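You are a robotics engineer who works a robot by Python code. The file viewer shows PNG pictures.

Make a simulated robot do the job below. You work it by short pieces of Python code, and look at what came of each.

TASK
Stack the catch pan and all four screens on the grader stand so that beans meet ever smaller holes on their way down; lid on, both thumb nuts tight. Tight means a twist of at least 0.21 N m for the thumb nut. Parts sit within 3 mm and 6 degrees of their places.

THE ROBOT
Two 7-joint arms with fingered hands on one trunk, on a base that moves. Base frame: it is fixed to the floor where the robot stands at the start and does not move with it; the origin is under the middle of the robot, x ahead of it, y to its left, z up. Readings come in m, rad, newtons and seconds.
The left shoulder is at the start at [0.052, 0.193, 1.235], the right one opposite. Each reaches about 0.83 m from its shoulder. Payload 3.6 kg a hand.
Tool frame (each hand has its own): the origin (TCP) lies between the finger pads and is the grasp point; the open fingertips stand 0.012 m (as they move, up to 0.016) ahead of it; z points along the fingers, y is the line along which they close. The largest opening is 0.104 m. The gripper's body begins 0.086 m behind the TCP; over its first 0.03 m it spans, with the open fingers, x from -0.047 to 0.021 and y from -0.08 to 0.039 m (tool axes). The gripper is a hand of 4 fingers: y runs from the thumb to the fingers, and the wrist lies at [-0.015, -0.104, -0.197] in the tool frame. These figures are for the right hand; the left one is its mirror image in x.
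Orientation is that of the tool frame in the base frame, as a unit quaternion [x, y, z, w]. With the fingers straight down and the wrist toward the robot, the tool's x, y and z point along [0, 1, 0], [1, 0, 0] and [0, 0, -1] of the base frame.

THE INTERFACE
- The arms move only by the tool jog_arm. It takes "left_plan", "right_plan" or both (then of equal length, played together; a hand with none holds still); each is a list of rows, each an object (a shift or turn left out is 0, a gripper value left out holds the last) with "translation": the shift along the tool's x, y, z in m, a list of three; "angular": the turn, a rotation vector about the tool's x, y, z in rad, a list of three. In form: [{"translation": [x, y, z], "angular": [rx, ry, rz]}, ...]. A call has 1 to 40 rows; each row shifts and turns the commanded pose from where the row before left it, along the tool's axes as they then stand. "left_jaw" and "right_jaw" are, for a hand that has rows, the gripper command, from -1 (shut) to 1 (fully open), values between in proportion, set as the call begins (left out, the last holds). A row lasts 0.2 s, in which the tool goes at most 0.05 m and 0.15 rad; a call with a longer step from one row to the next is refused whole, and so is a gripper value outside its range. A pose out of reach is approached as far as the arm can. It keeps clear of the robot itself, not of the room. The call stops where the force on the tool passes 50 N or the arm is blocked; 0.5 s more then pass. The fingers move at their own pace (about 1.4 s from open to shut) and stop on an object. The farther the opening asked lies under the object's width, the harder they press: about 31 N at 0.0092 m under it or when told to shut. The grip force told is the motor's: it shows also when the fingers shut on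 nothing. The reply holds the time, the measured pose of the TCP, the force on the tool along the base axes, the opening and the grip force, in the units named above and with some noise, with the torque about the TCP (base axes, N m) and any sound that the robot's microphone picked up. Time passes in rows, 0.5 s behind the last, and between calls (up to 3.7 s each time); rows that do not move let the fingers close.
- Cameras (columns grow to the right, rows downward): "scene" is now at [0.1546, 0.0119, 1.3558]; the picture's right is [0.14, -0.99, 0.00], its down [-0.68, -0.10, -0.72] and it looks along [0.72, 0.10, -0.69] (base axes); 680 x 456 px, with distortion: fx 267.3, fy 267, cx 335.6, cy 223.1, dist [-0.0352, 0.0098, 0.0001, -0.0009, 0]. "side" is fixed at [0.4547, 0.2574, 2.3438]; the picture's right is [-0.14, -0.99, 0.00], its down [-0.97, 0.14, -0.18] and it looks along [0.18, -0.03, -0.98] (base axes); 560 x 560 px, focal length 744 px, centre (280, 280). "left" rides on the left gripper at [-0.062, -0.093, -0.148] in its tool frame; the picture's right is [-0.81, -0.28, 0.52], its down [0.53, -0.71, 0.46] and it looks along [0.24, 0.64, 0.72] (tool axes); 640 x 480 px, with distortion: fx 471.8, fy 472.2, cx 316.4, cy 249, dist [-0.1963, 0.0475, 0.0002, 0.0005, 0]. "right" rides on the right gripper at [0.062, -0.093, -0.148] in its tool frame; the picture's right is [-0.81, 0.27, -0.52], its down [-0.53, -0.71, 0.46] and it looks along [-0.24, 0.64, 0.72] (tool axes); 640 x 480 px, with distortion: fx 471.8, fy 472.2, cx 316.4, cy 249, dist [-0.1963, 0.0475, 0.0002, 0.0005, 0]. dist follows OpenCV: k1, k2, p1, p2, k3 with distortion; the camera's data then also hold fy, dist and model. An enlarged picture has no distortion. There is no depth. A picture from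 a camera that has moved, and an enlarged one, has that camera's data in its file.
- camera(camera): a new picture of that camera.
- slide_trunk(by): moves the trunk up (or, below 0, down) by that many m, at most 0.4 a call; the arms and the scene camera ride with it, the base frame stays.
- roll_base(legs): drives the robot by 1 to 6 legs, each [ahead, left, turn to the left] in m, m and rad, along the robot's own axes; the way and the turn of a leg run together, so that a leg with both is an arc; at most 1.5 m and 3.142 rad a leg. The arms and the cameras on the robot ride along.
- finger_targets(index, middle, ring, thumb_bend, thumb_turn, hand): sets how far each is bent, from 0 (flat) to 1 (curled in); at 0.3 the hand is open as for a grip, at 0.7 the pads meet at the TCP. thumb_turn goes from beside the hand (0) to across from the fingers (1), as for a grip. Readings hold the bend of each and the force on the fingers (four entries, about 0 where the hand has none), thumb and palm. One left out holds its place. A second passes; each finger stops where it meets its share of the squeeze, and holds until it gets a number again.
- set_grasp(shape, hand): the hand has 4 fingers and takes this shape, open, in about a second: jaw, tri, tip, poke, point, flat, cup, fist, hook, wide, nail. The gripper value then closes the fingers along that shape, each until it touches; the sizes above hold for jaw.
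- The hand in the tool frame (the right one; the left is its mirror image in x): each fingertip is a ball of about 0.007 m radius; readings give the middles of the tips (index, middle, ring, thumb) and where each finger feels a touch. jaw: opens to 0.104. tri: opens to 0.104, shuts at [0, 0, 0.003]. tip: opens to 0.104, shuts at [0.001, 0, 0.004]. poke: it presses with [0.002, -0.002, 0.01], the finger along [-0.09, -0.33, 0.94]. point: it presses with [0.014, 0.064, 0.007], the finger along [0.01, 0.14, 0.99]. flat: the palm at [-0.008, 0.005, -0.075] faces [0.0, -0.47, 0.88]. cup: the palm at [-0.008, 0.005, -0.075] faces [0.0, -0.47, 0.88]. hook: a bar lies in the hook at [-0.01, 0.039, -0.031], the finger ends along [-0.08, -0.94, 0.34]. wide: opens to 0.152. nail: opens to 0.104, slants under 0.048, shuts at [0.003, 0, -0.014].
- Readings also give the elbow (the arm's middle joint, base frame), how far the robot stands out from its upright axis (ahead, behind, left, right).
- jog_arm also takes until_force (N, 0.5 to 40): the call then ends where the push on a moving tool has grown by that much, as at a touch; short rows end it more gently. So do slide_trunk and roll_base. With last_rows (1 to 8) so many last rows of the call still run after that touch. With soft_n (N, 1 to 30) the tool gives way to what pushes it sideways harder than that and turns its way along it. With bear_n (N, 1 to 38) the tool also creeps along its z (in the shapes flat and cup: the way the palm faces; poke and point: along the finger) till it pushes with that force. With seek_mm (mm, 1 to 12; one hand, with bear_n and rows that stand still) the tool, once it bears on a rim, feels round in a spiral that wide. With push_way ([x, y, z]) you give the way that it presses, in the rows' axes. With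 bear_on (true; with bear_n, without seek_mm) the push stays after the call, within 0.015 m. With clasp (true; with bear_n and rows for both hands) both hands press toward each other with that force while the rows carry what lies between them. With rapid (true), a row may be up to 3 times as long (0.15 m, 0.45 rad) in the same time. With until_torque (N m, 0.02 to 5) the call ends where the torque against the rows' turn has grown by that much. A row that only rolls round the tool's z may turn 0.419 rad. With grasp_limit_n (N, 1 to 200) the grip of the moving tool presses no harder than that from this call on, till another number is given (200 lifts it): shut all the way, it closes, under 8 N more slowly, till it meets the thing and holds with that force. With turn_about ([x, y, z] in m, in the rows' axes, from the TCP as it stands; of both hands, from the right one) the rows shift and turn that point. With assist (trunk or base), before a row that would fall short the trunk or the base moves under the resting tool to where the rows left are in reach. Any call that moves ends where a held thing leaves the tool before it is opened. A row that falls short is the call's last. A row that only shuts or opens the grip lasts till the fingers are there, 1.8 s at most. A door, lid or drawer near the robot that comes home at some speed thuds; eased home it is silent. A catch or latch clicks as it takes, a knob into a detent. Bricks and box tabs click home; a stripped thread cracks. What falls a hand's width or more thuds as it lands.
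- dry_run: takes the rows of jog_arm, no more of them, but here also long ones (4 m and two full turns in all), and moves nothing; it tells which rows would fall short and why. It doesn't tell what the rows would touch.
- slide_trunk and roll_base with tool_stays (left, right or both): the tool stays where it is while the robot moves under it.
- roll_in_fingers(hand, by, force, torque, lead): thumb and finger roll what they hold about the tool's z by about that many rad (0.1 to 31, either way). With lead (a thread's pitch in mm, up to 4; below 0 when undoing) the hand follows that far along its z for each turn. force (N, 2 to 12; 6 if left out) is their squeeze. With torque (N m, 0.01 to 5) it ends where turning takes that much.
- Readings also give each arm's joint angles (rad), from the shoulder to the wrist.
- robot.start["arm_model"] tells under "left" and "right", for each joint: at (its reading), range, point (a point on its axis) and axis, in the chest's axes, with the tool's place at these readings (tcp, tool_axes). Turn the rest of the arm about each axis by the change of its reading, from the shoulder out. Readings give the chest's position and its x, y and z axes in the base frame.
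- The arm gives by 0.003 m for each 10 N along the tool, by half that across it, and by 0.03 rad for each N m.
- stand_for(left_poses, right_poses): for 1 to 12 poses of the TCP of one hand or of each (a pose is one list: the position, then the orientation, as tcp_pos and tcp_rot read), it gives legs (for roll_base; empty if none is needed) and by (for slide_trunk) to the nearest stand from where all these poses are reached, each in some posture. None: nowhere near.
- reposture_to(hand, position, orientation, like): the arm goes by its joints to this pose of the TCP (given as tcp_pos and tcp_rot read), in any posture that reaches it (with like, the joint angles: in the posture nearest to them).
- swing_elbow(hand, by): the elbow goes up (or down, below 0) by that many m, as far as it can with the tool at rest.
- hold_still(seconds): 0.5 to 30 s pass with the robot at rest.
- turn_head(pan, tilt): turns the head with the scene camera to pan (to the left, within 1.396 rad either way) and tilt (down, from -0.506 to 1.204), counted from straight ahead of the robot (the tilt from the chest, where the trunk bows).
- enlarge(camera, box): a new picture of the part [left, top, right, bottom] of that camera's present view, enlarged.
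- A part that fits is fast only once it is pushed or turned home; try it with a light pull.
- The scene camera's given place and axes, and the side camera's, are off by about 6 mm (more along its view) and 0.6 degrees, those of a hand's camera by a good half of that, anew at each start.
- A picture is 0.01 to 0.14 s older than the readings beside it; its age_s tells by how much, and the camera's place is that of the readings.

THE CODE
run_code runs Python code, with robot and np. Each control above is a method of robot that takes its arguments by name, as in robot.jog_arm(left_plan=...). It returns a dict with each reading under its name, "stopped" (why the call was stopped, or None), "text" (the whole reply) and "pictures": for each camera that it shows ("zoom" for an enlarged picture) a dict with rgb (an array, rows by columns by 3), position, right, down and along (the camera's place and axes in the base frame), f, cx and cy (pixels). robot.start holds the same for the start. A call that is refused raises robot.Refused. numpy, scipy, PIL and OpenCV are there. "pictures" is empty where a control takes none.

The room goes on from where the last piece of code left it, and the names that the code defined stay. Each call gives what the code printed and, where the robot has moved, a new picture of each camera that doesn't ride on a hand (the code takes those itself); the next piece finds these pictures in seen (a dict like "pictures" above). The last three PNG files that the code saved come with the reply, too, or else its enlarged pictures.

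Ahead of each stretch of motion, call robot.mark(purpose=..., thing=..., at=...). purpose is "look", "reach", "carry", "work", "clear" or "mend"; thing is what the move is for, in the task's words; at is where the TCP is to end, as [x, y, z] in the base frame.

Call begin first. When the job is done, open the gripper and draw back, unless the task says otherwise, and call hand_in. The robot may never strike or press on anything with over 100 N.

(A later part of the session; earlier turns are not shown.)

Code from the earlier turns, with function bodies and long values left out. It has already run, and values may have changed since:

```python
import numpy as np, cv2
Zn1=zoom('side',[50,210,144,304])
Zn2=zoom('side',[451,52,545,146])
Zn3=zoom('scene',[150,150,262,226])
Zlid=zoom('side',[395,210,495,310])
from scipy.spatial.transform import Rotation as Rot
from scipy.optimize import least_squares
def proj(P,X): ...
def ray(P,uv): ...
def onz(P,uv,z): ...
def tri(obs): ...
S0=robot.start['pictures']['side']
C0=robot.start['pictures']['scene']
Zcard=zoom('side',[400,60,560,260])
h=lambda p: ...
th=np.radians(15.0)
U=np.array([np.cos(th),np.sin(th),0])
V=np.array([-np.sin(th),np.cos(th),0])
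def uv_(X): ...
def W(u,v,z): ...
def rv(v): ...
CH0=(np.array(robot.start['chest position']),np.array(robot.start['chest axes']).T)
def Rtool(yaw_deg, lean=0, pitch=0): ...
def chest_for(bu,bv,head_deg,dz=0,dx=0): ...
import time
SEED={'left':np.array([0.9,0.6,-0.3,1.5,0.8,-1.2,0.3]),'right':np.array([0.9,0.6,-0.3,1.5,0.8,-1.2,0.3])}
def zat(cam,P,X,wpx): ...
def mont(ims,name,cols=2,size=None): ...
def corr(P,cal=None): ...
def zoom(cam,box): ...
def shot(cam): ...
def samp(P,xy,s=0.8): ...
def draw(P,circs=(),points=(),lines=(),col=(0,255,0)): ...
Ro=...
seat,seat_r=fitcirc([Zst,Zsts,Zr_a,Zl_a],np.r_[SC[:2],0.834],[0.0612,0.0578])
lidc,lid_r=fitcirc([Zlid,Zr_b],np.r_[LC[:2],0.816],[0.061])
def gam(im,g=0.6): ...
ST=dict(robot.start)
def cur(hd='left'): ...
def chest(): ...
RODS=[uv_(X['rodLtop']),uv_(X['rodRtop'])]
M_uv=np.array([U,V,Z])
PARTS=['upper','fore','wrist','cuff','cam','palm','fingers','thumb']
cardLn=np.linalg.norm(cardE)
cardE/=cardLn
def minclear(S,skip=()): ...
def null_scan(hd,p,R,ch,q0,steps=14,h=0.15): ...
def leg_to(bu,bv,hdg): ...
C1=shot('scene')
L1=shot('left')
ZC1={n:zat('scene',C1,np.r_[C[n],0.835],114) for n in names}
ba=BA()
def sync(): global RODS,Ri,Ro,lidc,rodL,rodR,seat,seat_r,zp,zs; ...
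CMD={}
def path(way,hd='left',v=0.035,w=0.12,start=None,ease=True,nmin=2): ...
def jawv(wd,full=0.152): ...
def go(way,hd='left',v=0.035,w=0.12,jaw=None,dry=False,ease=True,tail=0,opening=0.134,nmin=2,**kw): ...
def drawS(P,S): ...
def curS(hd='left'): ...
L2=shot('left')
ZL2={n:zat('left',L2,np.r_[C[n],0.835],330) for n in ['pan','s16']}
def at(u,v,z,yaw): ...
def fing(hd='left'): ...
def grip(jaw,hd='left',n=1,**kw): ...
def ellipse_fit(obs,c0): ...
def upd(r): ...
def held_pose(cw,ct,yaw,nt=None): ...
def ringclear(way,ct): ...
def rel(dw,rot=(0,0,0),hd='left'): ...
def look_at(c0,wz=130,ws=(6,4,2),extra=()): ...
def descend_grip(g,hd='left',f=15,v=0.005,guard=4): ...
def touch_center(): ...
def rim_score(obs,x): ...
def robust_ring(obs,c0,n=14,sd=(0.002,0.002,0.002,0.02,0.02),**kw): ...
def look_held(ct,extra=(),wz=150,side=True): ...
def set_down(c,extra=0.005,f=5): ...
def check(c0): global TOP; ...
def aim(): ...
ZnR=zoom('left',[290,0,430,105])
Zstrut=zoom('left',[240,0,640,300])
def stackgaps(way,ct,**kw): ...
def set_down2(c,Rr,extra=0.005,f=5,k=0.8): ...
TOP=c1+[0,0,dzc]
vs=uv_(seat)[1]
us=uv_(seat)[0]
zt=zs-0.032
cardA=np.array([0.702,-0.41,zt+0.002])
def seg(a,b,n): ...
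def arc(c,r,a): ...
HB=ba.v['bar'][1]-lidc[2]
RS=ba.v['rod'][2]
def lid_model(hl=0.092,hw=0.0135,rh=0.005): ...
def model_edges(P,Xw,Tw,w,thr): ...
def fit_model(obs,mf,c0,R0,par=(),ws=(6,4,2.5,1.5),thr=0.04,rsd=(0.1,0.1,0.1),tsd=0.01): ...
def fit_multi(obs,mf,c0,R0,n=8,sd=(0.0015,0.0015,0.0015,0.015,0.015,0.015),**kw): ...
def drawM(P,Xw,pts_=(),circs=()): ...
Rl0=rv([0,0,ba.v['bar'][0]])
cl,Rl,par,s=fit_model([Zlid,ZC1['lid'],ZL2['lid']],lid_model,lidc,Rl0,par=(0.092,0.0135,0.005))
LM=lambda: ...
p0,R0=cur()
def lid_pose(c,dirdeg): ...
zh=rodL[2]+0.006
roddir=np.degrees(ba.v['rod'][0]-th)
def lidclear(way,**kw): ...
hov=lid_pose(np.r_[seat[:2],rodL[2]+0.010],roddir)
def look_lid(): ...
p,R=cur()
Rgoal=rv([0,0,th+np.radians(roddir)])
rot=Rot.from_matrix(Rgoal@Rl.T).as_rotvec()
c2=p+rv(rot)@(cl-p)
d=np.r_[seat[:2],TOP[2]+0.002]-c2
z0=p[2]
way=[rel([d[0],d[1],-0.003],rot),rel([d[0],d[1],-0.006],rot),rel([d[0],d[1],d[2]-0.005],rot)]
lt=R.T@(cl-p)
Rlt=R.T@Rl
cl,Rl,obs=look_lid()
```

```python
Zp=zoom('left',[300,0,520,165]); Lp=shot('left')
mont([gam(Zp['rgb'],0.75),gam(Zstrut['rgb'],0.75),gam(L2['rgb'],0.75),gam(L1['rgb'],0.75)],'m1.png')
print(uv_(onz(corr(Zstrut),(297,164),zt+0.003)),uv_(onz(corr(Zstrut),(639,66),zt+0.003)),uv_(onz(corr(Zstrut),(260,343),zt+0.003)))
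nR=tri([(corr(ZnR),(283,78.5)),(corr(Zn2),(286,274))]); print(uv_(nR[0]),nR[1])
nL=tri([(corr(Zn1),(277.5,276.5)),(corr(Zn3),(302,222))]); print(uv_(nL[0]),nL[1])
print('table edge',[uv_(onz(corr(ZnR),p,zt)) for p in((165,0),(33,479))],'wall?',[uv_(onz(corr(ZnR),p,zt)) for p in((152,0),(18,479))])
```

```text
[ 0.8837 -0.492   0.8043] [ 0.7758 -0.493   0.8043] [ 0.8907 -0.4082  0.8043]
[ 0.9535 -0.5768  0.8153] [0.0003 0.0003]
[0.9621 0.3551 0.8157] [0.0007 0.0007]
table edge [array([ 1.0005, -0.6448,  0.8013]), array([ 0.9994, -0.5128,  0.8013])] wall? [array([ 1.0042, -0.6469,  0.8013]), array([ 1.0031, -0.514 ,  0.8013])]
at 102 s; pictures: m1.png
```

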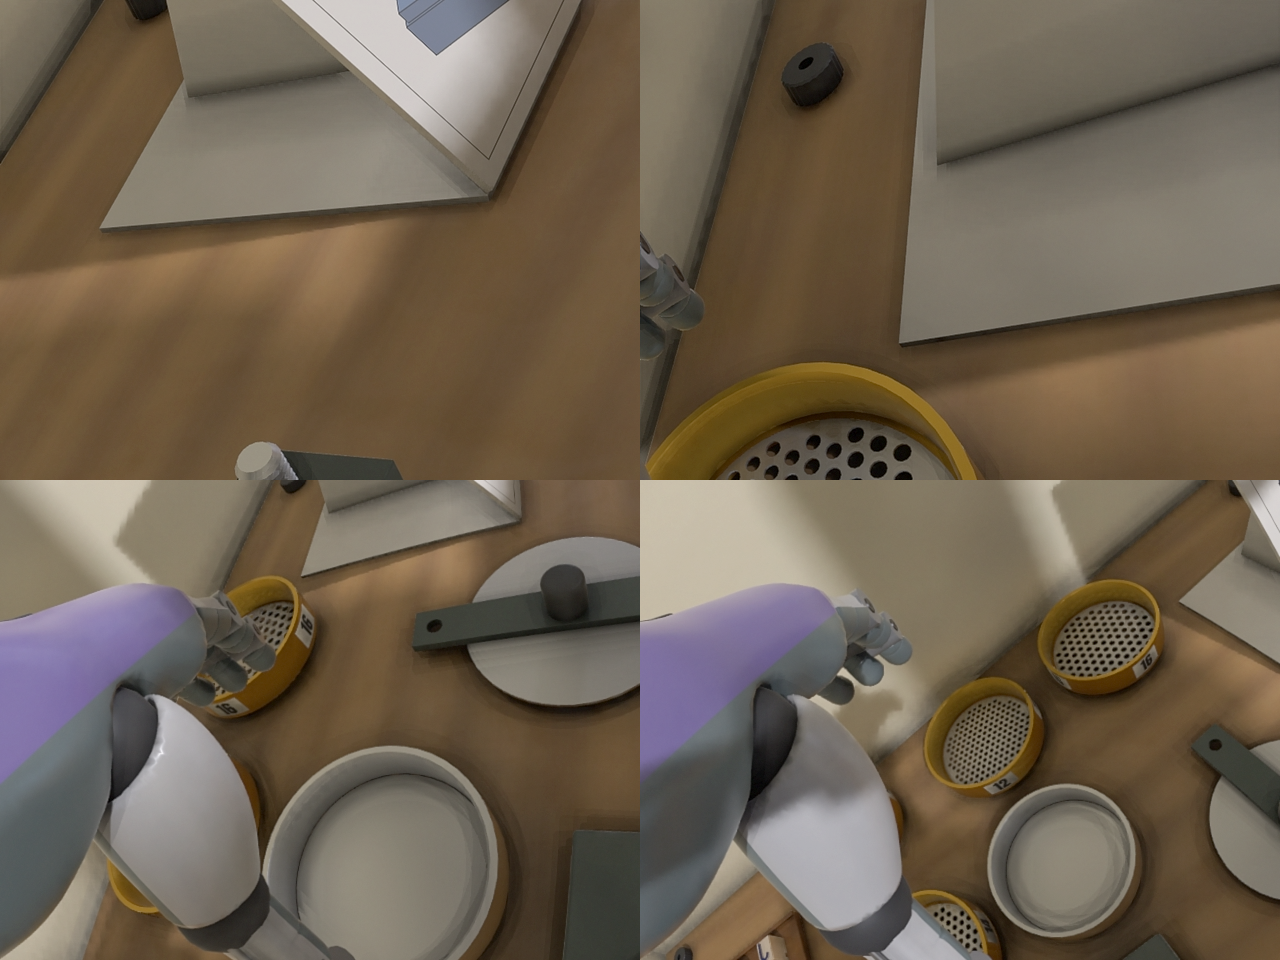

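```python
def onv(P,uv,v):
    Q=corr(P); d=ray(Q,uv); return uv_(Q['position']+d*(v-Q['position']@V)/(d@V))
for P,ps in((Zp,[(187,96),(176,48),(164,0)]),(Zstrut,[(297,164),(293,0)])): print([onv(P,p,-0.492) for p in ps])
p,R=cur(); Cs=shot('scene')
Zh1=zat('scene',Cs,p+R@[0,-0.01,-0.06],230); Zh2=zat('side',S0,p+R@[0,-0.04,-0.1],150)
def grid(P,plane='x',val=0.0):
    im=np.ascontiguousarray(P['rgb'].copy()); Q=corr(P); p,R=cur()
    if plane=='x':
        for y in np.arange(-0.08,0.081,0.02):
            x=proj(Q,p+np.array([[val,y,-0.14],[val,y,0.02]])@R.T); cv2.line(im,*[tuple(int(k) for k in a) for a in x],(0,255,0) if abs(y)>1e-6 else (255,0,0),1)
        for z in np.arange(-0.14,0.021,0.02):
            x=proj(Q,p+np.array([[val,-0.08,z],[val,0.08,z]])@R.T); cv2.line(im,*[tuple(int(k) for k in a) for a in x],(0,255,0) if abs(z)>1e-6 else (255,0,0),1)
    return im
mont([Zh1['rgb'],grid(Zh1,'x',-0.012),Zh2['rgb'],drawS(Zh2,curS())],'m1.png')
```

```text
[array([ 0.884 , -0.492 ,  0.8051]), array([ 0.8764, -0.492 ,  0.831 ]), array([ 0.8699, -0.492 ,  0.8549])]
[array([ 0.8837, -0.492 ,  0.8043]), array([ 0.8649, -0.492 ,  0.8684])]
at 102 s; pictures: m1.png
```

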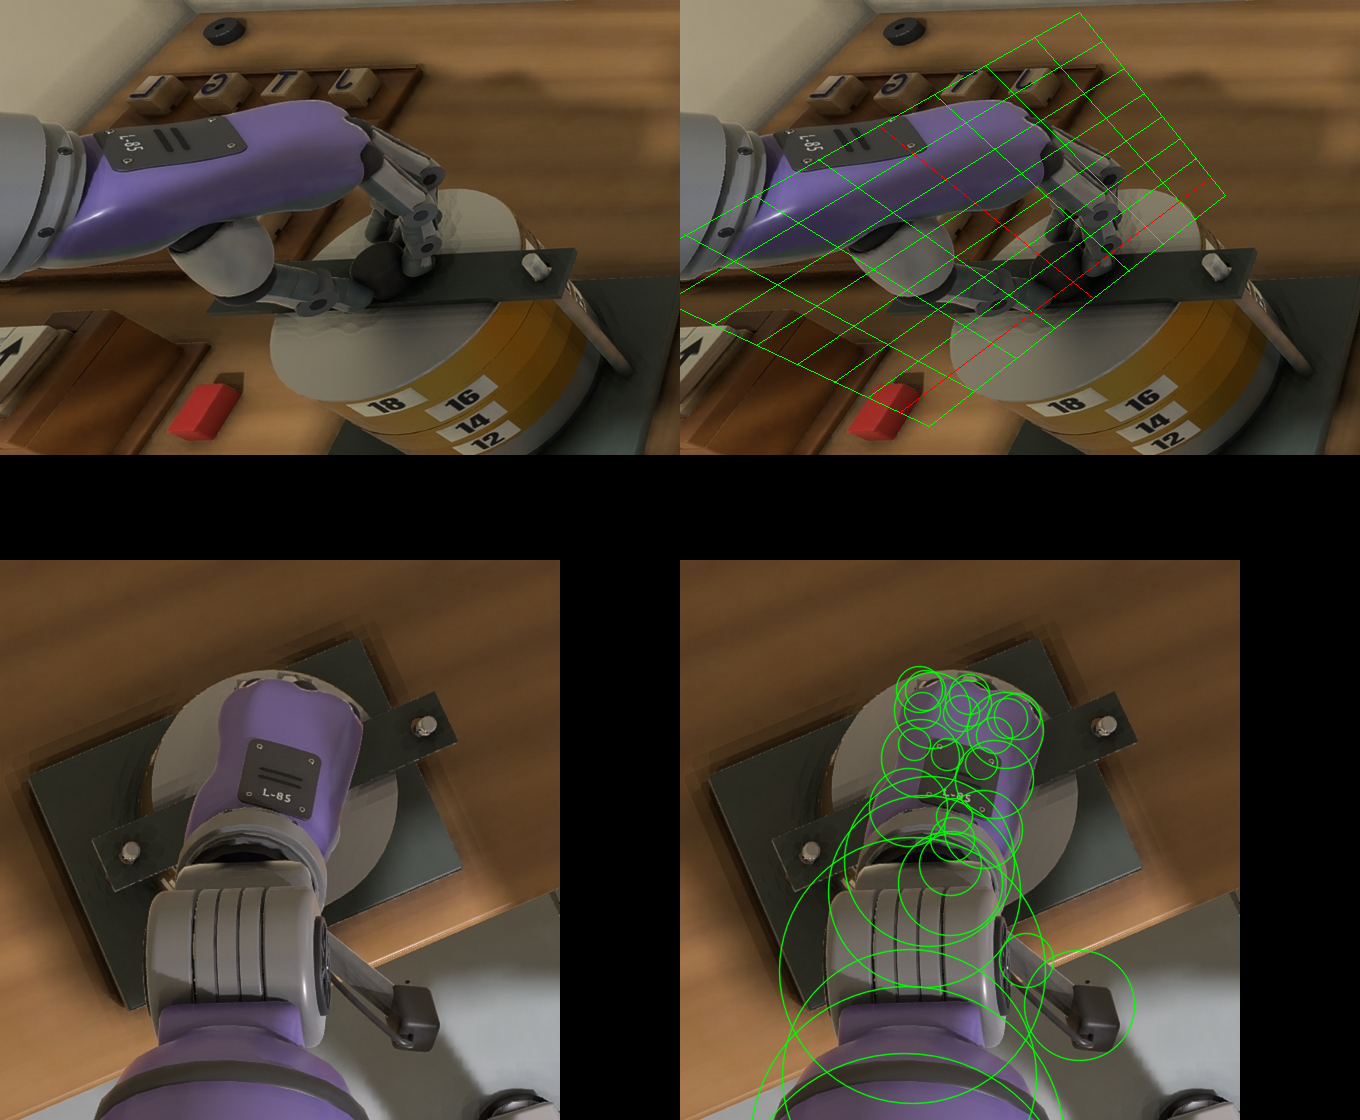

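```python
WALL=1.002; WALLL=0.421
nutR=nR[0].copy(); nutL=nL[0].copy()
def cyl(c,ax,r,hl,k,n=10,rr=0.006):
    ax=ax/np.linalg.norm(ax); e1=np.cross(ax,[0.3,0.5,0.81]); e1/=np.linalg.norm(e1); e2=np.cross(ax,e1); a=np.linspace(0,2*np.pi,n,endpoint=False)
    ring=(r-rr+0.001)*(np.outer(np.cos(a),e1)+np.outer(np.sin(a),e2))
    Pp=np.vstack([c+s*(hl-rr)*ax+ring for s in(-1,0,1)]); return np.c_[Pp,np.full(len(Pp),rr),np.full(len(Pp),k)]
def hand_pts(hd,opening):
    s=1 if hd=='left' else -1; T=[]
    wr=np.array([0.015*s,-0.104,-0.197]); ax=np.array([0,0.602,0.799])
    T+=[(-0.062*s,-0.097,-0.153,0.02,4),(-0.04*s,-0.085,-0.153,0.011,4)]
    for x in(-0.010,0.012,0.033):
        for y,z in((-0.035,-0.125),(-0.012,-0.108),(0.008,-0.088),(0.026,-0.068)): T.append((x*s,y,z,0.0145,5))
    T+=[(0,-0.05,-0.085,0.02,5)]
    g=opening/2+0.007
    for x0,x1,b in((-0.013,-0.006,0.0),(0.012,0.011,0.006),(0.037,0.028,0.001)):
        T+=[(x1*s,g,0.003,0.008,6),((0.8*x1+0.2*x0)*s,0.85*g+0.011+0.6*b,-0.010,0.0085,6),((x0+x1)/2*s,0.62*g+0.019+b,-0.025,0.009,6),(x0*s,0.3*g+0.026+b/2,-0.045,0.009,6)]
    T+=[(0,-g,0.002,0.009,7),(0,-0.8*g-0.014,-0.02,0.011,7),(0,-0.5*g-0.032,-0.05,0.016,7)]
    return np.vstack([np.array(T),cyl(wr+ax*0.065,ax,0.036,0.022,3)])
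_HP={}
def arm_spheres(hd,p,R,P,opening=0.134,Ax=None):
    key=(hd,round(opening,3))
    if key not in _HP: _HP[key]=hand_pts(hd,opening)
    H=_HP[key].copy(); H[:,:3]=p+H[:,:3]@R.T
    a=(P[4]-P[5])/np.linalg.norm(P[4]-P[5]); j7=R@np.array([0,0.602,0.799]); j6=np.cross(a,j7); j6=j6/np.linalg.norm(j6)
    F=[(*(P[5]+a*d),r,1) for d,r in((0.04,0.042),(0.08,0.058),(0.115,0.064),(0.15,0.058),(0.19,0.04),(0.23,0.04))]
    F+=[(*(P[1]+t*(P[3]-P[1])),0.052,0) for t in np.linspace(0.3,0.85,4)]+[(*P[3],0.066,0)]
    return np.vstack([H,F,cyl(P[5],j6,0.037,0.040,2,n=12)])
def tri_dist(c,A,B,Cc):
    # distance to the gusset, a triangle in the plane v=const
    q=c[:,[0,2]]; d=np.full(len(c),9.); ins=np.ones(len(c),bool)
    for a,b in((A,B),(B,Cc),(Cc,A)):
        a=np.array(a); e=np.array(b)-a; t=np.clip((q-a)@e/(e@e),0,1); d=np.minimum(d,np.linalg.norm(q-a-t[:,None]*e,axis=1)); ins&=(e[0]*(q-a)[:,1]-e[1]*(q-a)[:,0])>=0
    return np.where(ins,0,d)
def clear(S,skip=()):
    c=S[:,:3]@M_uv.T; r=S[:,3]; D={}
    for nm,rd in zip(('rodL','rodR'),RODS):
        D[nm]=np.sqrt((c[:,0]-rd[0])**2+(c[:,1]-rd[1])**2+np.maximum(c[:,2]-rd[2]+0.004,0)**2)-r-0.004
    D['stack']=np.hypot(np.maximum(np.hypot(c[:,0]-us,c[:,1]-vs)-Ro,0),np.maximum(c[:,2]-0.965,0))-r
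    D['knob']=np.hypot(np.maximum(np.hypot(c[:,0]-us,c[:,1]-vs)-0.012,0),np.maximum(c[:,2]-0.986,0))-r
    D['wall']=WALL-c[:,0]-r; D['wallL']=WALLL-c[:,1]-r
    t=np.clip((c-cardA)@cardE,0,cardLn); q=cardA+t[:,None]*cardE; q[:,1]=np.clip(c[:,1],-0.84,-0.408)
    D['card']=np.linalg.norm(c-q,axis=1)-r-0.004
    D['prop']=np.hypot(tri_dist(c,(0.71,0.8),(0.885,0.8),(0.822,1.02)),np.maximum(np.abs(c[:,1]+0.495)-0.004,0))-r
    return {k:(float(d.min()),PARTS[int(S[d.argmin(),4])]) for k,d in D.items() if k not in skip}
print(uv_(tri([(corr(Zcard),(339,174)),(corr(C0),h((878,229))),(corr(P_right0),(500,21)),(corr(C1),(327.5,171))])[0]),uv_(onz(corr(Zcard),(341,477),zt+0.003)),cardA,cardA+cardE*cardLn)
mont([drawS(Zh1,curS()),drawS(Zh2,curS())],'m1.png')
def handclear(p,R,opening=0.042):
    H=hand_pts('left',opening); H[:,:3]=p+H[:,:3]@R.T; o=clear(H); return {k:(round(v[0]*1000,1),v[1]) for k,v in o.items() if v[0]<0.03}
for yaw in (-70,-80,-90):
    for lean in (0,4,8): print('R',yaw,lean,uv_(Rtool(yaw,lean)[:,2])[:2],handclear(nutR-[0,0,0.004],Rtool(yaw,lean)))
for yaw in (50,57,64,70):
    for lean in (0,-4,-8): print('L',yaw,lean,uv_(Rtool(yaw,lean)[:,2])[:2],handclear(nutL-[0,0,0.004],Rtool(yaw,lean)))
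```

```text
[ 0.8521 -0.4114  1.0647] [ 0.7012 -0.4175  0.8043] [ 0.702  -0.41    0.8033] [ 0.851  -0.41    1.0643]
R -70 0 [0. 0.] {'wall': (-7.2, 'fingers'), 'prop': (4.5, 'cam')}
R -70 4 [0.0655 0.0239] {'wall': (-4.2, 'fingers'), 'card': (28.9, 'cam'), 'prop': (-3.2, 'cam')}
R -70 8 [0.1308 0.0476] {'wall': (-1.0, 'fingers'), 'card': (23.3, 'cam'), 'prop': (-5.0, 'cam')}
R -80 0 [0. 0.] {'wall': (-3.0, 'palm'), 'prop': (16.2, 'cam')}
R -80 4 [0.0687 0.0121] {'wall': (0.2, 'fingers'), 'prop': (4.9, 'cam')}
R -80 8 [0.1371 0.0242] {'wall': (3.5, 'fingers'), 'prop': (-6.2, 'cam')}
R -90 0 [0. 0.] {'wall': (-3.5, 'cuff')}
R -90 4 [0.0698 0.    ] {'wall': (5.7, 'fingers'), 'prop': (21.6, 'cam')}
R -90 8 [ 0.1392 -0.    ] {'wall': (9.1, 'fingers'), 'prop': (10.9, 'cam')}
L 50 0 [0. 0.] {'wall': (-1.2, 'fingers'), 'wallL': (6.4, 'fingers')}
L 50 -4 [ 0.0534 -0.0448] {'wall': (1.2, 'fingers'), 'wallL': (4.4, 'fingers')}
L 50 -8 [ 0.1066 -0.0895] {'wall': (3.0, 'fingers'), 'wallL': (2.6, 'fingers')}
L 57 0 [0. 0.] {'wall': (1.3, 'fingers'), 'wallL': (7.5, 'fingers')}
L 57 -4 [ 0.0585 -0.038 ] {'wall': (3.9, 'fingers'), 'wallL': (5.8, 'fingers')}
L 57 -8 [ 0.1167 -0.0758] {'wall': (6.1, 'fingers'), 'wallL': (4.3, 'fingers')}
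L 64 0 [0. 0.] {'wall': (4.1, 'fingers'), 'wallL': (9.1, 'fingers')}
L 64 -4 [ 0.0627 -0.0306] {'wall': (7.0, 'fingers'), 'wallL': (8.0, 'fingers')}
L 64 -8 [ 0.1251 -0.061 ] {'wall': (9.6, 'fingers'), 'wallL': (6.7, 'fingers')}
L 70 0 [0. 0.] {'wall': (-5.2, 'cam'), 'wallL': (10.7, 'fingers')}
L 70 -4 [ 0.0655 -0.0239] {'wall': (5.0, 'cam'), 'wallL': (10.1, 'fingers')}
L 70 -8 [ 0.1308 -0.0476] {'wall': (12.9, 'fingers'), 'wallL': (9.4, 'fingers')}
at 102 s; pictures: m1.png
```

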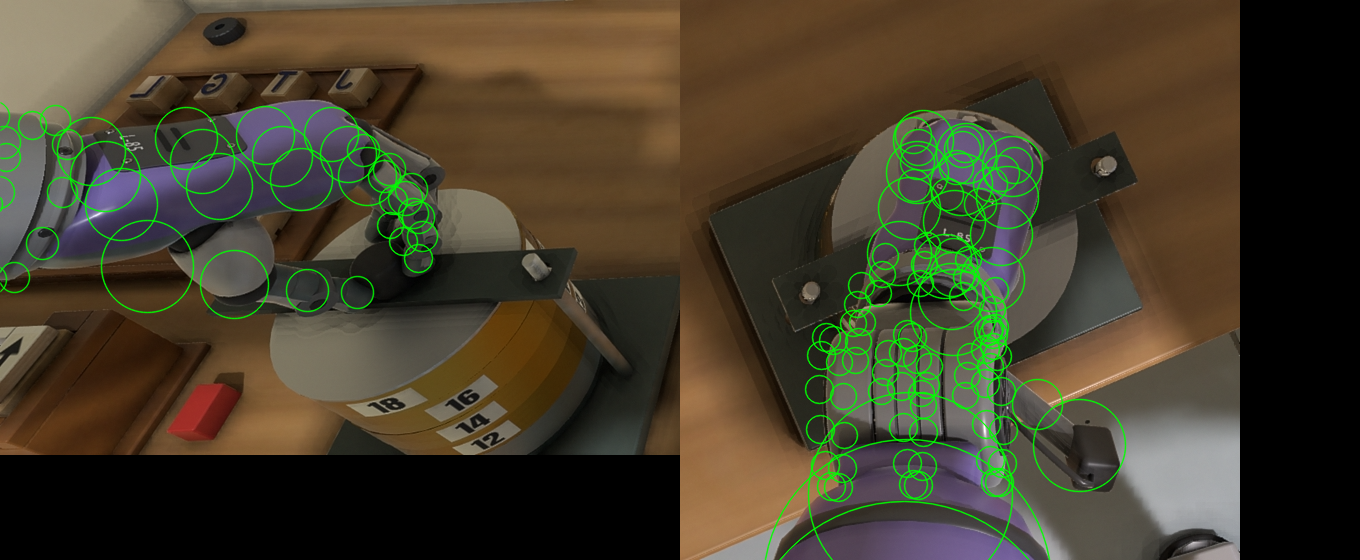

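```python
def best_posture(p,R,ch,opening=0.042,skip=(),seed=None):
    o=null_scan('left',p,R,ch,SEED['left'] if seed is None else seed,h=0.2,steps=9); b=(-1,)
    for q,mg,P in o:
        S=arm_spheres('left',p,R,P,opening); m=minclear(S[S[:,4]<=2],skip)
        s=min(m[0],(mg-0.05)*0.1)
        if s>b[0]: b=(s,m,mg,q,P)
    return b
t=time.time(); res=[]
pR=nutR-[0,0,0.004]
for bu in (0.34,0.39,0.44):
  for bv in (-0.15,-0.25,-0.35,-0.45):
    for hdg in (0,-20,-40,-60):
        ch=chest_for(bu,bv,hdg); b=best_posture(pR,Rtool(-92,6),ch)
        if b[0]>-1: res.append((b[0],(bu,bv,hdg),b))
res.sort(key=lambda r:-r[0])
for s,bs,b in res[:20]: print('%.3f'%s,bs,'clear %.3f'%b[1][0],b[1][1:],'m %.2f'%b[2],b[3].round(2),'elbow',uv_(b[4][3]).round(2),'sh',uv_(b[4][1]).round(2))
print(time.time()-t)
```

```text
0.005 (0.44, -0.35, -40) clear 0.005 ('wall', 'wrist') m 1.00 [ 1.24  0.79 -1.24  1.51  1.16 -0.7  -0.28] elbow [ 0.88 -0.2   1.09] sh [ 0.6  -0.24  1.24]
0.005 (0.44, -0.25, -40) clear 0.005 ('wall', 'wrist') m 0.89 [ 1.44  0.49 -1.45  1.16  1.27 -0.64 -0.29] elbow [ 0.88 -0.21  1.1 ] sh [ 0.6  -0.14  1.24]
0.005 (0.44, -0.35, -60) clear 0.005 ('wall', 'wrist') m 0.75 [ 0.41  1.02 -0.33  1.76  1.04 -0.79 -0.29] elbow [ 0.88 -0.2   1.06] sh [ 0.63 -0.3   1.24]
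0.005 (0.44, -0.25, -60) clear 0.005 ('wall', 'wrist') m 1.00 [ 0.79  0.79 -0.54  1.51  0.94 -0.9  -0.29] elbow [ 0.87 -0.19  1.03] sh [ 0.63 -0.2   1.24]
0.004 (0.44, -0.15, -60) clear 0.004 ('wall', 'wrist') m 1.00 [ 1.17  0.6  -0.87  1.12  1.02 -0.81 -0.3 ] elbow [ 0.87 -0.2   1.06] sh [ 0.63 -0.1   1.24]
0.004 (0.39, -0.25, -60) clear 0.004 ('wall', 'wrist') m 1.16 [ 1.35  0.99 -1.4   1.31  1.42 -0.52 -0.31] elbow [ 0.88 -0.22  1.13] sh [ 0.58 -0.2   1.24]
0.004 (0.44, -0.45, -40) clear 0.004 ('wall', 'wrist') m 0.79 [ 1.31  1.09 -1.48  1.72  1.28 -0.5  -0.32] elbow [ 0.88 -0.22  1.14] sh [ 0.6  -0.34  1.24]
0.004 (0.39, -0.35, -60) clear 0.004 ('wall', 'wrist') m 0.94 [ 1.18  1.27 -1.35  1.57  1.44 -0.41 -0.34] elbow [ 0.88 -0.23  1.16] sh [ 0.58 -0.3   1.24]
0.003 (0.44, -0.45, -60) clear 0.003 ('wall', 'wrist') m 0.61 [-0.22  1.25  0.05  1.9   1.22 -0.5  -0.35] elbow [ 0.88 -0.22  1.14] sh [ 0.63 -0.4   1.24]
0.001 (0.39, -0.35, -40) clear 0.001 ('wall', 'wrist') m 0.92 [ 1.53  0.76 -1.65  1.29  1.6  -0.51 -0.52] elbow [ 0.85 -0.23  1.13] sh [ 0.55 -0.24  1.24]
0.001 (0.39, -0.15, -60) clear 0.001 ('wall', 'wrist') m 0.81 [ 1.46  0.64 -1.41  0.85  1.59 -0.59 -0.52] elbow [ 0.84 -0.23  1.11] sh [ 0.58 -0.1   1.24]
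0.001 (0.44, -0.35, -20) clear 0.001 ('wall', 'wrist') m 0.69 [ 1.56  0.29 -1.68  1.13  1.54 -0.59 -0.53] elbow [ 0.84 -0.23  1.12] sh [ 0.56 -0.19  1.24]
0.000 (0.44, -0.45, -20) clear 0.000 ('wall', 'wrist') m 0.80 [ 1.59  0.59 -1.76  1.42  1.56 -0.52 -0.55] elbow [ 0.85 -0.23  1.13] sh [ 0.56 -0.29  1.24]
-0.001 (0.39, -0.25, -40) clear -0.001 ('wall', 'wrist') m 0.81 [ 1.46  0.41 -1.38  0.88  1.52 -0.67 -0.63] elbow [ 0.82 -0.23  1.1 ] sh [ 0.55 -0.14  1.24]
-0.001 (0.39, -0.45, -40) clear -0.001 ('wall', 'wrist') m 1.00 [ 1.33  1.04 -1.43  1.51  1.57 -0.54 -0.64] elbow [ 0.83 -0.24  1.13] sh [ 0.55 -0.34  1.24]
-0.001 (0.39, -0.45, -60) clear -0.001 ('wall', 'wrist') m 0.80 [ 0.02  1.38 -0.22  1.71  1.6  -0.41 -0.64] elbow [ 0.85 -0.25  1.16] sh [ 0.58 -0.4   1.24]
-0.001 (0.34, -0.25, -60) clear -0.001 ('wall', 'wrist') m 1.02 [ 1.27  0.9  -1.17  1.05  1.6  -0.64 -0.68] elbow [ 0.82 -0.24  1.11] sh [ 0.53 -0.2   1.24]
-0.001 (0.34, -0.35, -60) clear -0.001 ('wall', 'wrist') m 1.17 [ 0.86  1.13 -0.79  1.35  1.56 -0.64 -0.7 ] elbow [ 0.81 -0.24  1.11] sh [ 0.53 -0.3   1.24]
-0.003 (0.34, -0.45, -60) clear -0.003 ('card', 'fore') m 0.56 [ 1.35  1.45 -1.67  1.49  2.3  -0.33 -1.2 ] elbow [ 0.82 -0.29  1.2 ] sh [ 0.53 -0.4   1.24]
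-0.008 (0.44, -0.15, -40) clear -0.008 ('card', 'fore') m 0.28 [ 1.53 -0.03 -1.39  0.32  1.65 -0.66 -0.82] elbow [ 0.8  -0.25  1.11] sh [ 0.6  -0.04  1.24]
3.6552798748016357
at 102 s; pictures: none, as the robot has not moved
```

```python
cp,cR=chest(); print(ST['robot x, y, heading'],ST['stands out'],np.degrees(np.arcsin(-cR[2,0])),np.degrees(np.arcsin(-CH0[1][2,0])))
bx,by,bh=ST['robot x, y, heading']; print(rv([0,0,-bh])@(cp-[bx,by,0]))
Zb=zoom('side',[380,350,560,560]); Zb['cam']='side'
def body_overlay(P):
    im=np.ascontiguousarray(P['rgb'].copy()); Q=corr(P); Rz=rv([0,0,bh])
    for z,col in((0.45,(255,0,0)),(0.8,(0,255,0)),(1.24,(0,255,255))):
        for x in(0,0.1):
            a=proj(Q,np.array([[x,-0.2,z],[x,0.2,z]])@Rz.T+[bx,by,0]); cv2.line(im,*[tuple(int(k) for k in b) for b in a],col,1)
        for y in (0,0.1,0.2):
            a=proj(Q,np.array([[-0.2,y,z],[0.1,y,z]])@Rz.T+[bx,by,0]); cv2.line(im,*[tuple(int(k) for k in b) for b in a],col,1)
    return im
Lleg=[k for k in [obs] ]
mont([Zb['rgb'],body_overlay(Zb)],'m1.png')
```

```text
[0.3379, -0.3192, 0.088] [0.489, 0.26, 0.546, 0.441] 20.872223238105953 21.549197355950948
[ 0.0302 -0.0024  1.2473]
at 102 s; pictures: m1.png
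```

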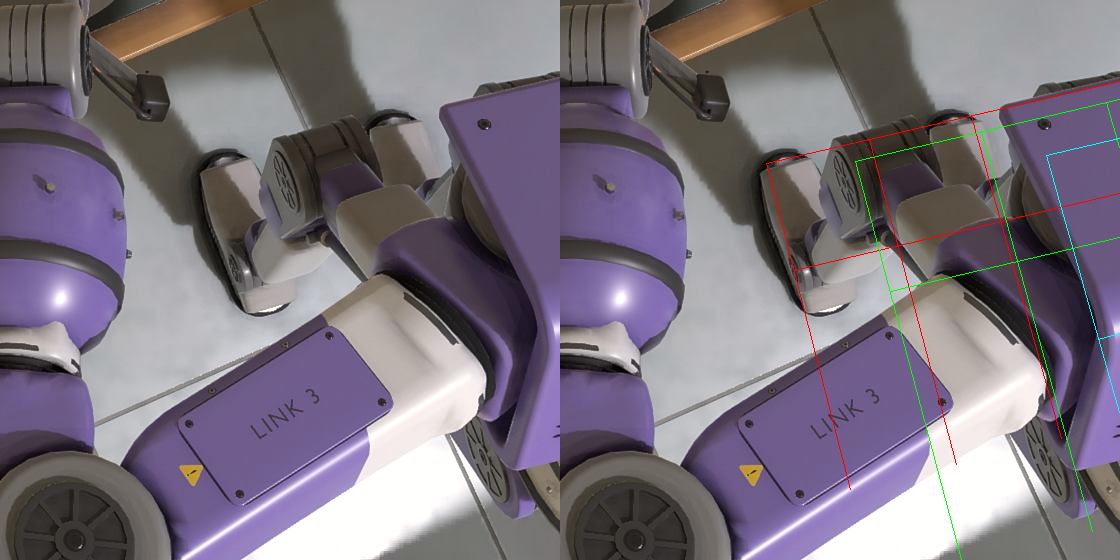

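```python
def chest_for2(bu,bv,head_deg,dz=0):
    # dz<0: trunk lower and bowed more (estimated)
    a=th+np.radians(head_deg); Rz=rv([0,0,a]); dp=np.radians(-dz*120); dx=-dz*0.55
    return (W(bu,bv,0)+Rz@(CH0[0]+np.array([dx,0,dz])), Rz@rv([0,dp,0])@CH0[1])
def full_best(p,R,ch,opening=0.042,skip=(),seed=None):
    o=null_scan('left',p,R,ch,SEED['left'] if seed is None else seed,h=0.15,steps=11); out=[]
    for q,mg,P in o:
        m=minclear(arm_spheres('left',p,R,P,opening),skip); out.append((min(m[0],(mg-0.05)*0.1),m,mg,q,P))
    return out
t=time.time(); res=[]
for yaw,lean in((-92,8),(-97,10),(-102,13)):
  R=Rtool(yaw,lean); print(yaw,lean,handclear(pR-R[:,0]*0.0,R))
  for bu in (0.33,0.37):
   for bv in (-0.25,-0.33,-0.41):
    for hdg in (-30,-45,-60):
      for dz in (0,-0.08):
        o=full_best(pR,R,chest_for2(bu,bv,hdg,dz))
        if o:
            b=max(o,key=lambda x:x[0]); S=arm_spheres('left',pR,R,b[4],0.042)
            res.append((b[0]+0.001*sum(x[0]>0.004 for x in o),(yaw,lean,bu,bv,hdg,dz),b,sum(x[0]>0.004 for x in o),minclear(S[S[:,4]<=2])))
res.sort(key=lambda r:-r[0])
for s,bs,b,n,ma in res[:25]: print(bs,n,'clear %.3f'%b[1][0],b[1][1:],'arm %.3f'%ma[0],ma[1:],'m %.2f'%b[2],b[3].round(2),'elbow',uv_(b[4][3]).round(2))
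print(time.time()-t)
```

```text
-92 8 {'wall': (10.4, 'fingers'), 'prop': (15.1, 'cam')}
-97 10 {'wall': (13.8, 'cuff'), 'prop': (21.1, 'cam')}
-102 13 {'wall': (16.2, 'cuff'), 'prop': (26.4, 'cam')}
(-92, 8, 0.37, -0.33, -60, -0.08) 23 clear 0.010 ('wall', 'fingers') arm 0.011 ('wall', 'wrist') m 0.71 [ 0.6   1.24 -0.25  1.81  1.27 -0.82 -0.33] elbow [ 0.86 -0.2   1.05]
(-102, 13, 0.37, -0.33, -60, -0.08) 23 clear 0.010 ('wall', 'fore') arm 0.010 ('wall', 'fore') m 0.71 [ 1.03  1.42 -0.84  1.8   1.45 -0.58 -0.51] elbow [ 0.87 -0.2   1.1 ]
(-92, 8, 0.37, -0.41, -45, -0.08) 22 clear 0.010 ('wall', 'fingers') arm 0.010 ('wall', 'wrist') m 0.71 [ 1.75  1.27 -1.59  1.8   1.46 -0.58 -0.36] elbow [ 0.86 -0.21  1.11]
(-92, 8, 0.37, -0.41, -60, -0.08) 23 clear 0.009 ('wall', 'wrist') arm 0.009 ('wall', 'wrist') m 0.20 [ 0.16  1.91 -0.44  1.91  2.66 -0.07 -1.3 ] elbow [ 0.87 -0.3   1.23]
(-97, 10, 0.37, -0.33, -60, -0.08) 22 clear 0.009 ('wall', 'fore') arm 0.009 ('wall', 'fore') m 0.72 [ 1.01  1.41 -0.82  1.8   1.42 -0.61 -0.39] elbow [ 0.87 -0.21  1.1 ]
(-92, 8, 0.37, -0.33, -45, -0.08) 21 clear 0.010 ('wall', 'fingers') arm 0.011 ('wall', 'wrist') m 0.86 [ 1.31  0.95 -0.91  1.65  1.21 -0.91 -0.34] elbow [ 0.85 -0.2   1.02]
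(-92, 8, 0.37, -0.25, -45, -0.08) 20 clear 0.010 ('wall', 'fingers') arm 0.011 ('wall', 'wrist') m 1.05 [ 1.46  0.71 -0.98  1.42  1.14 -0.95 -0.33] elbow [ 0.85 -0.2   1.01]
(-92, 8, 0.33, -0.25, -60, -0.08) 20 clear 0.010 ('wall', 'wrist') arm 0.010 ('wall', 'wrist') m 1.00 [ 1.77  1.19 -1.57  1.46  1.57 -0.59 -0.38] elbow [ 0.85 -0.21  1.1 ]
(-102, 13, 0.37, -0.33, -45, -0.08) 20 clear 0.010 ('wall', 'wrist') arm 0.010 ('wall', 'wrist') m 0.86 [ 1.64  1.04 -1.38  1.65  1.4  -0.69 -0.51] elbow [ 0.87 -0.2   1.07]
(-102, 13, 0.37, -0.25, -45, -0.08) 19 clear 0.010 ('wall', 'wrist') arm 0.010 ('wall', 'wrist') m 1.09 [ 1.66  0.79 -1.33  1.42  1.35 -0.76 -0.49] elbow [ 0.87 -0.19  1.05]
(-92, 8, 0.33, -0.33, -60, -0.08) 21 clear 0.008 ('wall', 'wrist') arm 0.008 ('wall', 'wrist') m 0.88 [ 1.31  1.4  -1.11  1.64  1.57 -0.6  -0.47] elbow [ 0.84 -0.22  1.1 ]
(-92, 8, 0.37, -0.25, -60, -0.08) 18 clear 0.010 ('wall', 'fingers') arm 0.010 ('wall', 'wrist') m 0.88 [ 0.94  0.93 -0.36  1.63  1.07 -1.06 -0.36] elbow [ 0.85 -0.2   0.98]
(-92, 8, 0.37, -0.33, -30, -0.08) 18 clear 0.010 ('wall', 'fingers') arm 0.010 ('wall', 'wrist') m 0.95 [ 1.85  0.61 -1.62  1.41  1.46 -0.69 -0.35] elbow [ 0.85 -0.21  1.08]
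(-92, 8, 0.37, -0.33, -60, 0) 18 clear 0.010 ('wall', 'wrist') arm 0.010 ('wall', 'wrist') m 0.78 [ 1.54  1.2  -1.79  1.48  1.57 -0.31 -0.37] elbow [ 0.87 -0.25  1.17]
(-97, 10, 0.37, -0.25, -45, -0.08) 18 clear 0.010 ('wall', 'wrist') arm 0.010 ('wall', 'wrist') m 1.10 [ 1.66  0.78 -1.32  1.42  1.33 -0.78 -0.38] elbow [ 0.87 -0.2   1.05]
(-102, 13, 0.37, -0.41, -45, -0.08) 20 clear 0.008 ('wall', 'wrist') arm 0.008 ('wall', 'wrist') m 0.72 [ 1.86  1.28 -1.73  1.8   1.58 -0.53 -0.64] elbow [ 0.86 -0.22  1.12]
(-97, 10, 0.37, -0.33, -45, -0.08) 18 clear 0.009 ('wall', 'wrist') arm 0.009 ('wall', 'wrist') m 0.87 [ 1.63  1.03 -1.37  1.64  1.38 -0.71 -0.39] elbow [ 0.87 -0.2   1.07]
(-92, 8, 0.37, -0.41, -30, -0.08) 18 clear 0.009 ('wall', 'wrist') arm 0.009 ('wall', 'wrist') m 0.78 [ 1.94  0.85 -1.78  1.61  1.55 -0.58 -0.4 ] elbow [ 0.85 -0.22  1.11]
(-92, 8, 0.37, -0.25, -60, 0) 17 clear 0.010 ('wall', 'wrist') arm 0.010 ('wall', 'wrist') m 0.85 [ 1.55  0.98 -1.71  1.25  1.6  -0.4  -0.37] elbow [ 0.86 -0.23  1.15]
(-92, 8, 0.33, -0.33, -45, -0.08) 18 clear 0.008 ('wall', 'wrist') arm 0.008 ('wall', 'wrist') m 1.00 [ 1.8   1.   -1.57  1.47  1.57 -0.64 -0.46] elbow [ 0.84 -0.22  1.09]
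(-102, 13, 0.33, -0.25, -60, -0.08) 19 clear 0.007 ('wall', 'wrist') arm 0.007 ('wall', 'wrist') m 1.05 [ 1.53  1.18 -1.24  1.46  1.55 -0.67 -0.64] elbow [ 0.85 -0.21  1.08]
(-92, 8, 0.37, -0.25, -30, -0.08) 17 clear 0.009 ('wall', 'wrist') arm 0.009 ('wall', 'wrist') m 0.75 [ 1.88  0.34 -1.65  1.1   1.56 -0.68 -0.41] elbow [ 0.84 -0.21  1.08]
(-102, 13, 0.33, -0.33, -60, -0.08) 20 clear 0.006 ('wall', 'wrist') arm 0.006 ('wall', 'wrist') m 0.88 [ 0.95  1.35 -0.67  1.63  1.58 -0.68 -0.74] elbow [ 0.83 -0.21  1.08]
(-92, 8, 0.33, -0.25, -45, -0.08) 17 clear 0.009 ('wall', 'wrist') arm 0.009 ('wall', 'wrist') m 1.06 [ 1.8   0.75 -1.51  1.23  1.54 -0.7  -0.45] elbow [ 0.84 -0.21  1.08]
(-97, 10, 0.37, -0.41, -45, -0.08) 18 clear 0.007 ('wall', 'wrist') arm 0.007 ('wall', 'wrist') m 0.72 [ 1.94  1.26 -1.83  1.79  1.56 -0.51 -0.5 ] elbow [ 0.86 -0.22  1.12]
8.447004556655884
at 102 s; pictures: none, as the robot has not moved
```

```python
t=time.time(); resC=[]
pL=nutL-[0,0,0.004]
def score_pose(p,Rs,ch,skip=()):
    b=(-1,None,None)
    for key,R in Rs:
        o=null_scan('left',p,R,ch,SEED['left'],h=0.3,steps=6)
        for q,mg,P in o:
            S=arm_spheres('left',p,R,P,0.04); m=minclear(S[S[:,4]<=1],skip); s=min(m[0]*5,mg)
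            if s>b[0]: b=(s,key,q)
    return b
for bu in (0.18,0.24,0.30):
  for bv in (0.05,-0.05,-0.15,-0.25):
    for hdg in (15,0,-15,-30,-45):
        ch=chest_for2(bu,bv,hdg,0)
        a=score_pose(pL,[(66,Rtool(66,-5))],ch)
        a2=score_pose(pL,[(66,Rtool(66,-5))],chest_for2(bu,bv,hdg,-0.08)) if a[0]<0.1 else a
        if a2[0]<0: continue
        Rs=[(y,Rtool(y)) for y in(-110,-70,-30,10,50,90)]
        resC.append(((bu,bv,hdg),a,a2,score_pose(rodL+[0,0,0.015],Rs,ch),score_pose(rodR+[0,0,0.015],Rs,ch)))
for b,a,a2,l,r in sorted(resC,key=lambda x:-min(x[2][0],max(x[3][0],x[4][0])))[:25]: print(b,'nutL %.2f low %.2f'%(a[0],a2[0]),'rodL %.2f'%l[0],l[1],'rodR %.2f'%r[0],r[1])
print(time.time()-t)
```

```text
(0.18, 0.05, -15) nutL -1.00 low 0.54 rodL 0.29 10 rodR 0.70 -110
(0.24, -0.05, 0) nutL -1.00 low 0.54 rodL 0.28 -110 rodR 0.70 -110
(0.18, 0.05, -30) nutL -1.00 low 0.54 rodL 0.25 -110 rodR 0.73 -110
(0.24, 0.05, -30) nutL 0.54 low 0.54 rodL 0.17 -110 rodR 0.54 -110
(0.3, 0.05, -15) nutL 0.50 low 0.50 rodL 0.16 -110 rodR 0.58 -110
(0.18, -0.05, -30) nutL -1.00 low 0.54 rodL 0.32 -110 rodR 0.49 -110
(0.24, -0.05, -15) nutL -1.00 low 0.54 rodL 0.26 -110 rodR 0.49 -110
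(0.18, 0.05, -45) nutL 0.46 low 0.46 rodL 0.23 -110 rodR 0.51 -110
(0.24, 0.05, -15) nutL 0.43 low 0.43 rodL 0.28 -110 rodR 0.72 -110
(0.3, -0.05, 15) nutL -1.00 low 0.46 rodL 0.28 -110 rodR 0.43 -110
(0.24, 0.05, 0) nutL -1.00 low 0.44 rodL 0.32 10 rodR 0.42 -70
(0.3, -0.05, 0) nutL 0.40 low 0.40 rodL 0.23 -110 rodR 0.50 -110
(0.3, 0.05, 0) nutL 0.45 low 0.45 rodL 0.27 -110 rodR 0.39 -110
(0.3, 0.05, -30) nutL 0.54 low 0.54 rodL -1.00 None rodR 0.37 -110
(0.24, 0.05, -45) nutL 0.52 low 0.52 rodL 0.01 -110 rodR 0.33 -110
(0.24, -0.15, -15) nutL -1.00 low 0.54 rodL 0.27 -110 rodR 0.31 -110
(0.18, -0.05, -45) nutL -1.00 low 0.54 rodL 0.21 -110 rodR 0.30 -110
(0.3, -0.15, 0) nutL -1.00 low 0.54 rodL 0.22 -110 rodR 0.30 -110
(0.3, -0.05, -15) nutL 0.54 low 0.54 rodL 0.04 -110 rodR 0.29 -110
(0.24, -0.05, -30) nutL 0.54 low 0.54 rodL 0.10 -110 rodR 0.28 -110
(0.3, 0.05, 15) nutL -1.00 low 0.27 rodL 0.27 -70 rodR 0.14 -70
(0.3, -0.25, -15) nutL -1.00 low 0.51 rodL 0.20 -110 rodR 0.03 -110
(0.3, 0.05, -45) nutL 0.51 low 0.51 rodL -1.00 None rodR 0.17 -110
(0.3, -0.25, -30) nutL -1.00 low 0.49 rodL 0.15 -110 rodR -1.00 None
(0.24, -0.15, -30) nutL -1.00 low 0.38 rodL 0.15 -110 rodR 0.13 -110
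14.466541051864624
at 102 s; pictures: none, as the robot has not moved
```

```python
robot.mark(purpose='clear',thing='lid',at=[float(x) for x in cur()[0]+[0,0,0.05]])
r=grip(jawv(0.045)); CMD['left']=None; p0,R0=cur()
go([(p0+[0,0,0.045],Rtool(-39))],v=0.02)
def drive_check(b1,dz=0):
    x,y,hh=ST['robot x, y, heading']; a,l,phi=leg_to(*b1); SS={hd:curS(hd) for hd in('left','right')}
    pos=np.array([x,y,0.]); N=12
    for k in range(N):
        pos=pos+rv([0,0,hh+phi*(k+0.5)/N])@np.array([a,l,0])/N; out=[]
        for hd,S in SS.items():
            S2=S.copy(); S2[:,:3]=(S[:,:3]-[x,y,0])@rv([0,0,phi*(k+1)/N]).T+pos+[0,0,dz]; m=minclear(S2); out.append('%s %.3f %s %s'%(hd,*m))
        if k%2: print(uv_(pos)[:2],out)
drive_check((0.365,-0.32,-45))
Cs=shot('scene'); obs=[shot('left'),zat('scene',Cs,cl,200),zat('side',S0,cl,120)]
cl,Rl=fit_multi(obs,LM,cl,Rl,n=4); print('lid off seat mm',(uv_(cl-seat)*1000).round(1))
mont([drawM(P,cl+LM()[0]@Rl.T,[rodL,rodR]) for P in obs],'m1.png')
```

```text
t 103.6 uvz [ 0.5958 -0.091   0.978 ] yaw -38.98 zaxis [ 0.0081 -0.0184 -0.9998] F [0.6, -0.5, 0.6] M [0.01, 0.03, -0.01] w 0.0434 gf 0.0 stop None
  q [1.351, 2.032, -1.449, 2.321, 1.74, -0.463, -0.377] elbow [0.2813 0.0867 1.3039] chest [ 0.2731 -0.4034  1.2474] trunk [-0.467, 0.069]
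{'left_bend': [0.53, 0.53, 0.53, 0.54, 1.0], 'left_finger forces': [0.0, 0.0, 0.0, 0.1, 0.0, 0.0], 'left_fingertips': [[-0.0062, 0.0287, 0.0035], [0.0125, 0.0286, 0.0036], [0.0274, 0.03, 0.0], [-0.0003, -0.0313, 0.0024]]}
  > left joints allow a turn about the tool's z of: [3.316, 0.0]
rows 5 miss(uvz mm) [-2.4  0.4  0.2] rot mrad [-1.9 -0.6  1.3]
t 104.9 uvz [ 0.5935 -0.0906  1.0232] yaw -38.92 zaxis [ 0.0006 -0.0019 -1.    ] F [0.7, 0.0, 0.2] M [0.05, 0.03, 0.0] w 0.0435 gf 0.0 stop None
  q [1.389, 2.098, -1.307, 2.356, 1.84, -0.607, -0.368] elbow [0.2625 0.0814 1.3162] chest [ 0.273  -0.4034  1.2474] trunk [-0.467, 0.069]
  > left joints allow a turn about the tool's z of: [3.316, -0.175]
[ 0.2604 -0.3782] ['left 0.028 knob thumb', 'right 0.120 card fingers']
[ 0.2787 -0.3624] ['left 0.048 stack thumb', 'right 0.123 card fingers']
[ 0.2986 -0.3485] ['left 0.073 stack thumb', 'right 0.129 card fingers']
[ 0.3197 -0.3368] ['left 0.114 stack thumb', 'right 0.137 card fingers']
[ 0.3419 -0.3272] ['left 0.129 card fingers', 'right 0.148 card fingers']
[ 0.365 -0.32 ] ['left 0.086 card fingers', 'right 0.160 card fingers']
528 [ 0.5969 -0.0898  0.959 ] n [-0.0044 -0.0069  1.    ] dir 90.84
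523 [ 0.5969 -0.0898  0.959 ] n [-0.0042 -0.0063  1.    ] dir 90.83
522 [ 0.5969 -0.0898  0.9591] n [-0.0038 -0.0058  1.    ] dir 90.82
lid off seat mm [  0.1   0.4 131.8]
at 105 s; pictures: scene, side, m1.png
```

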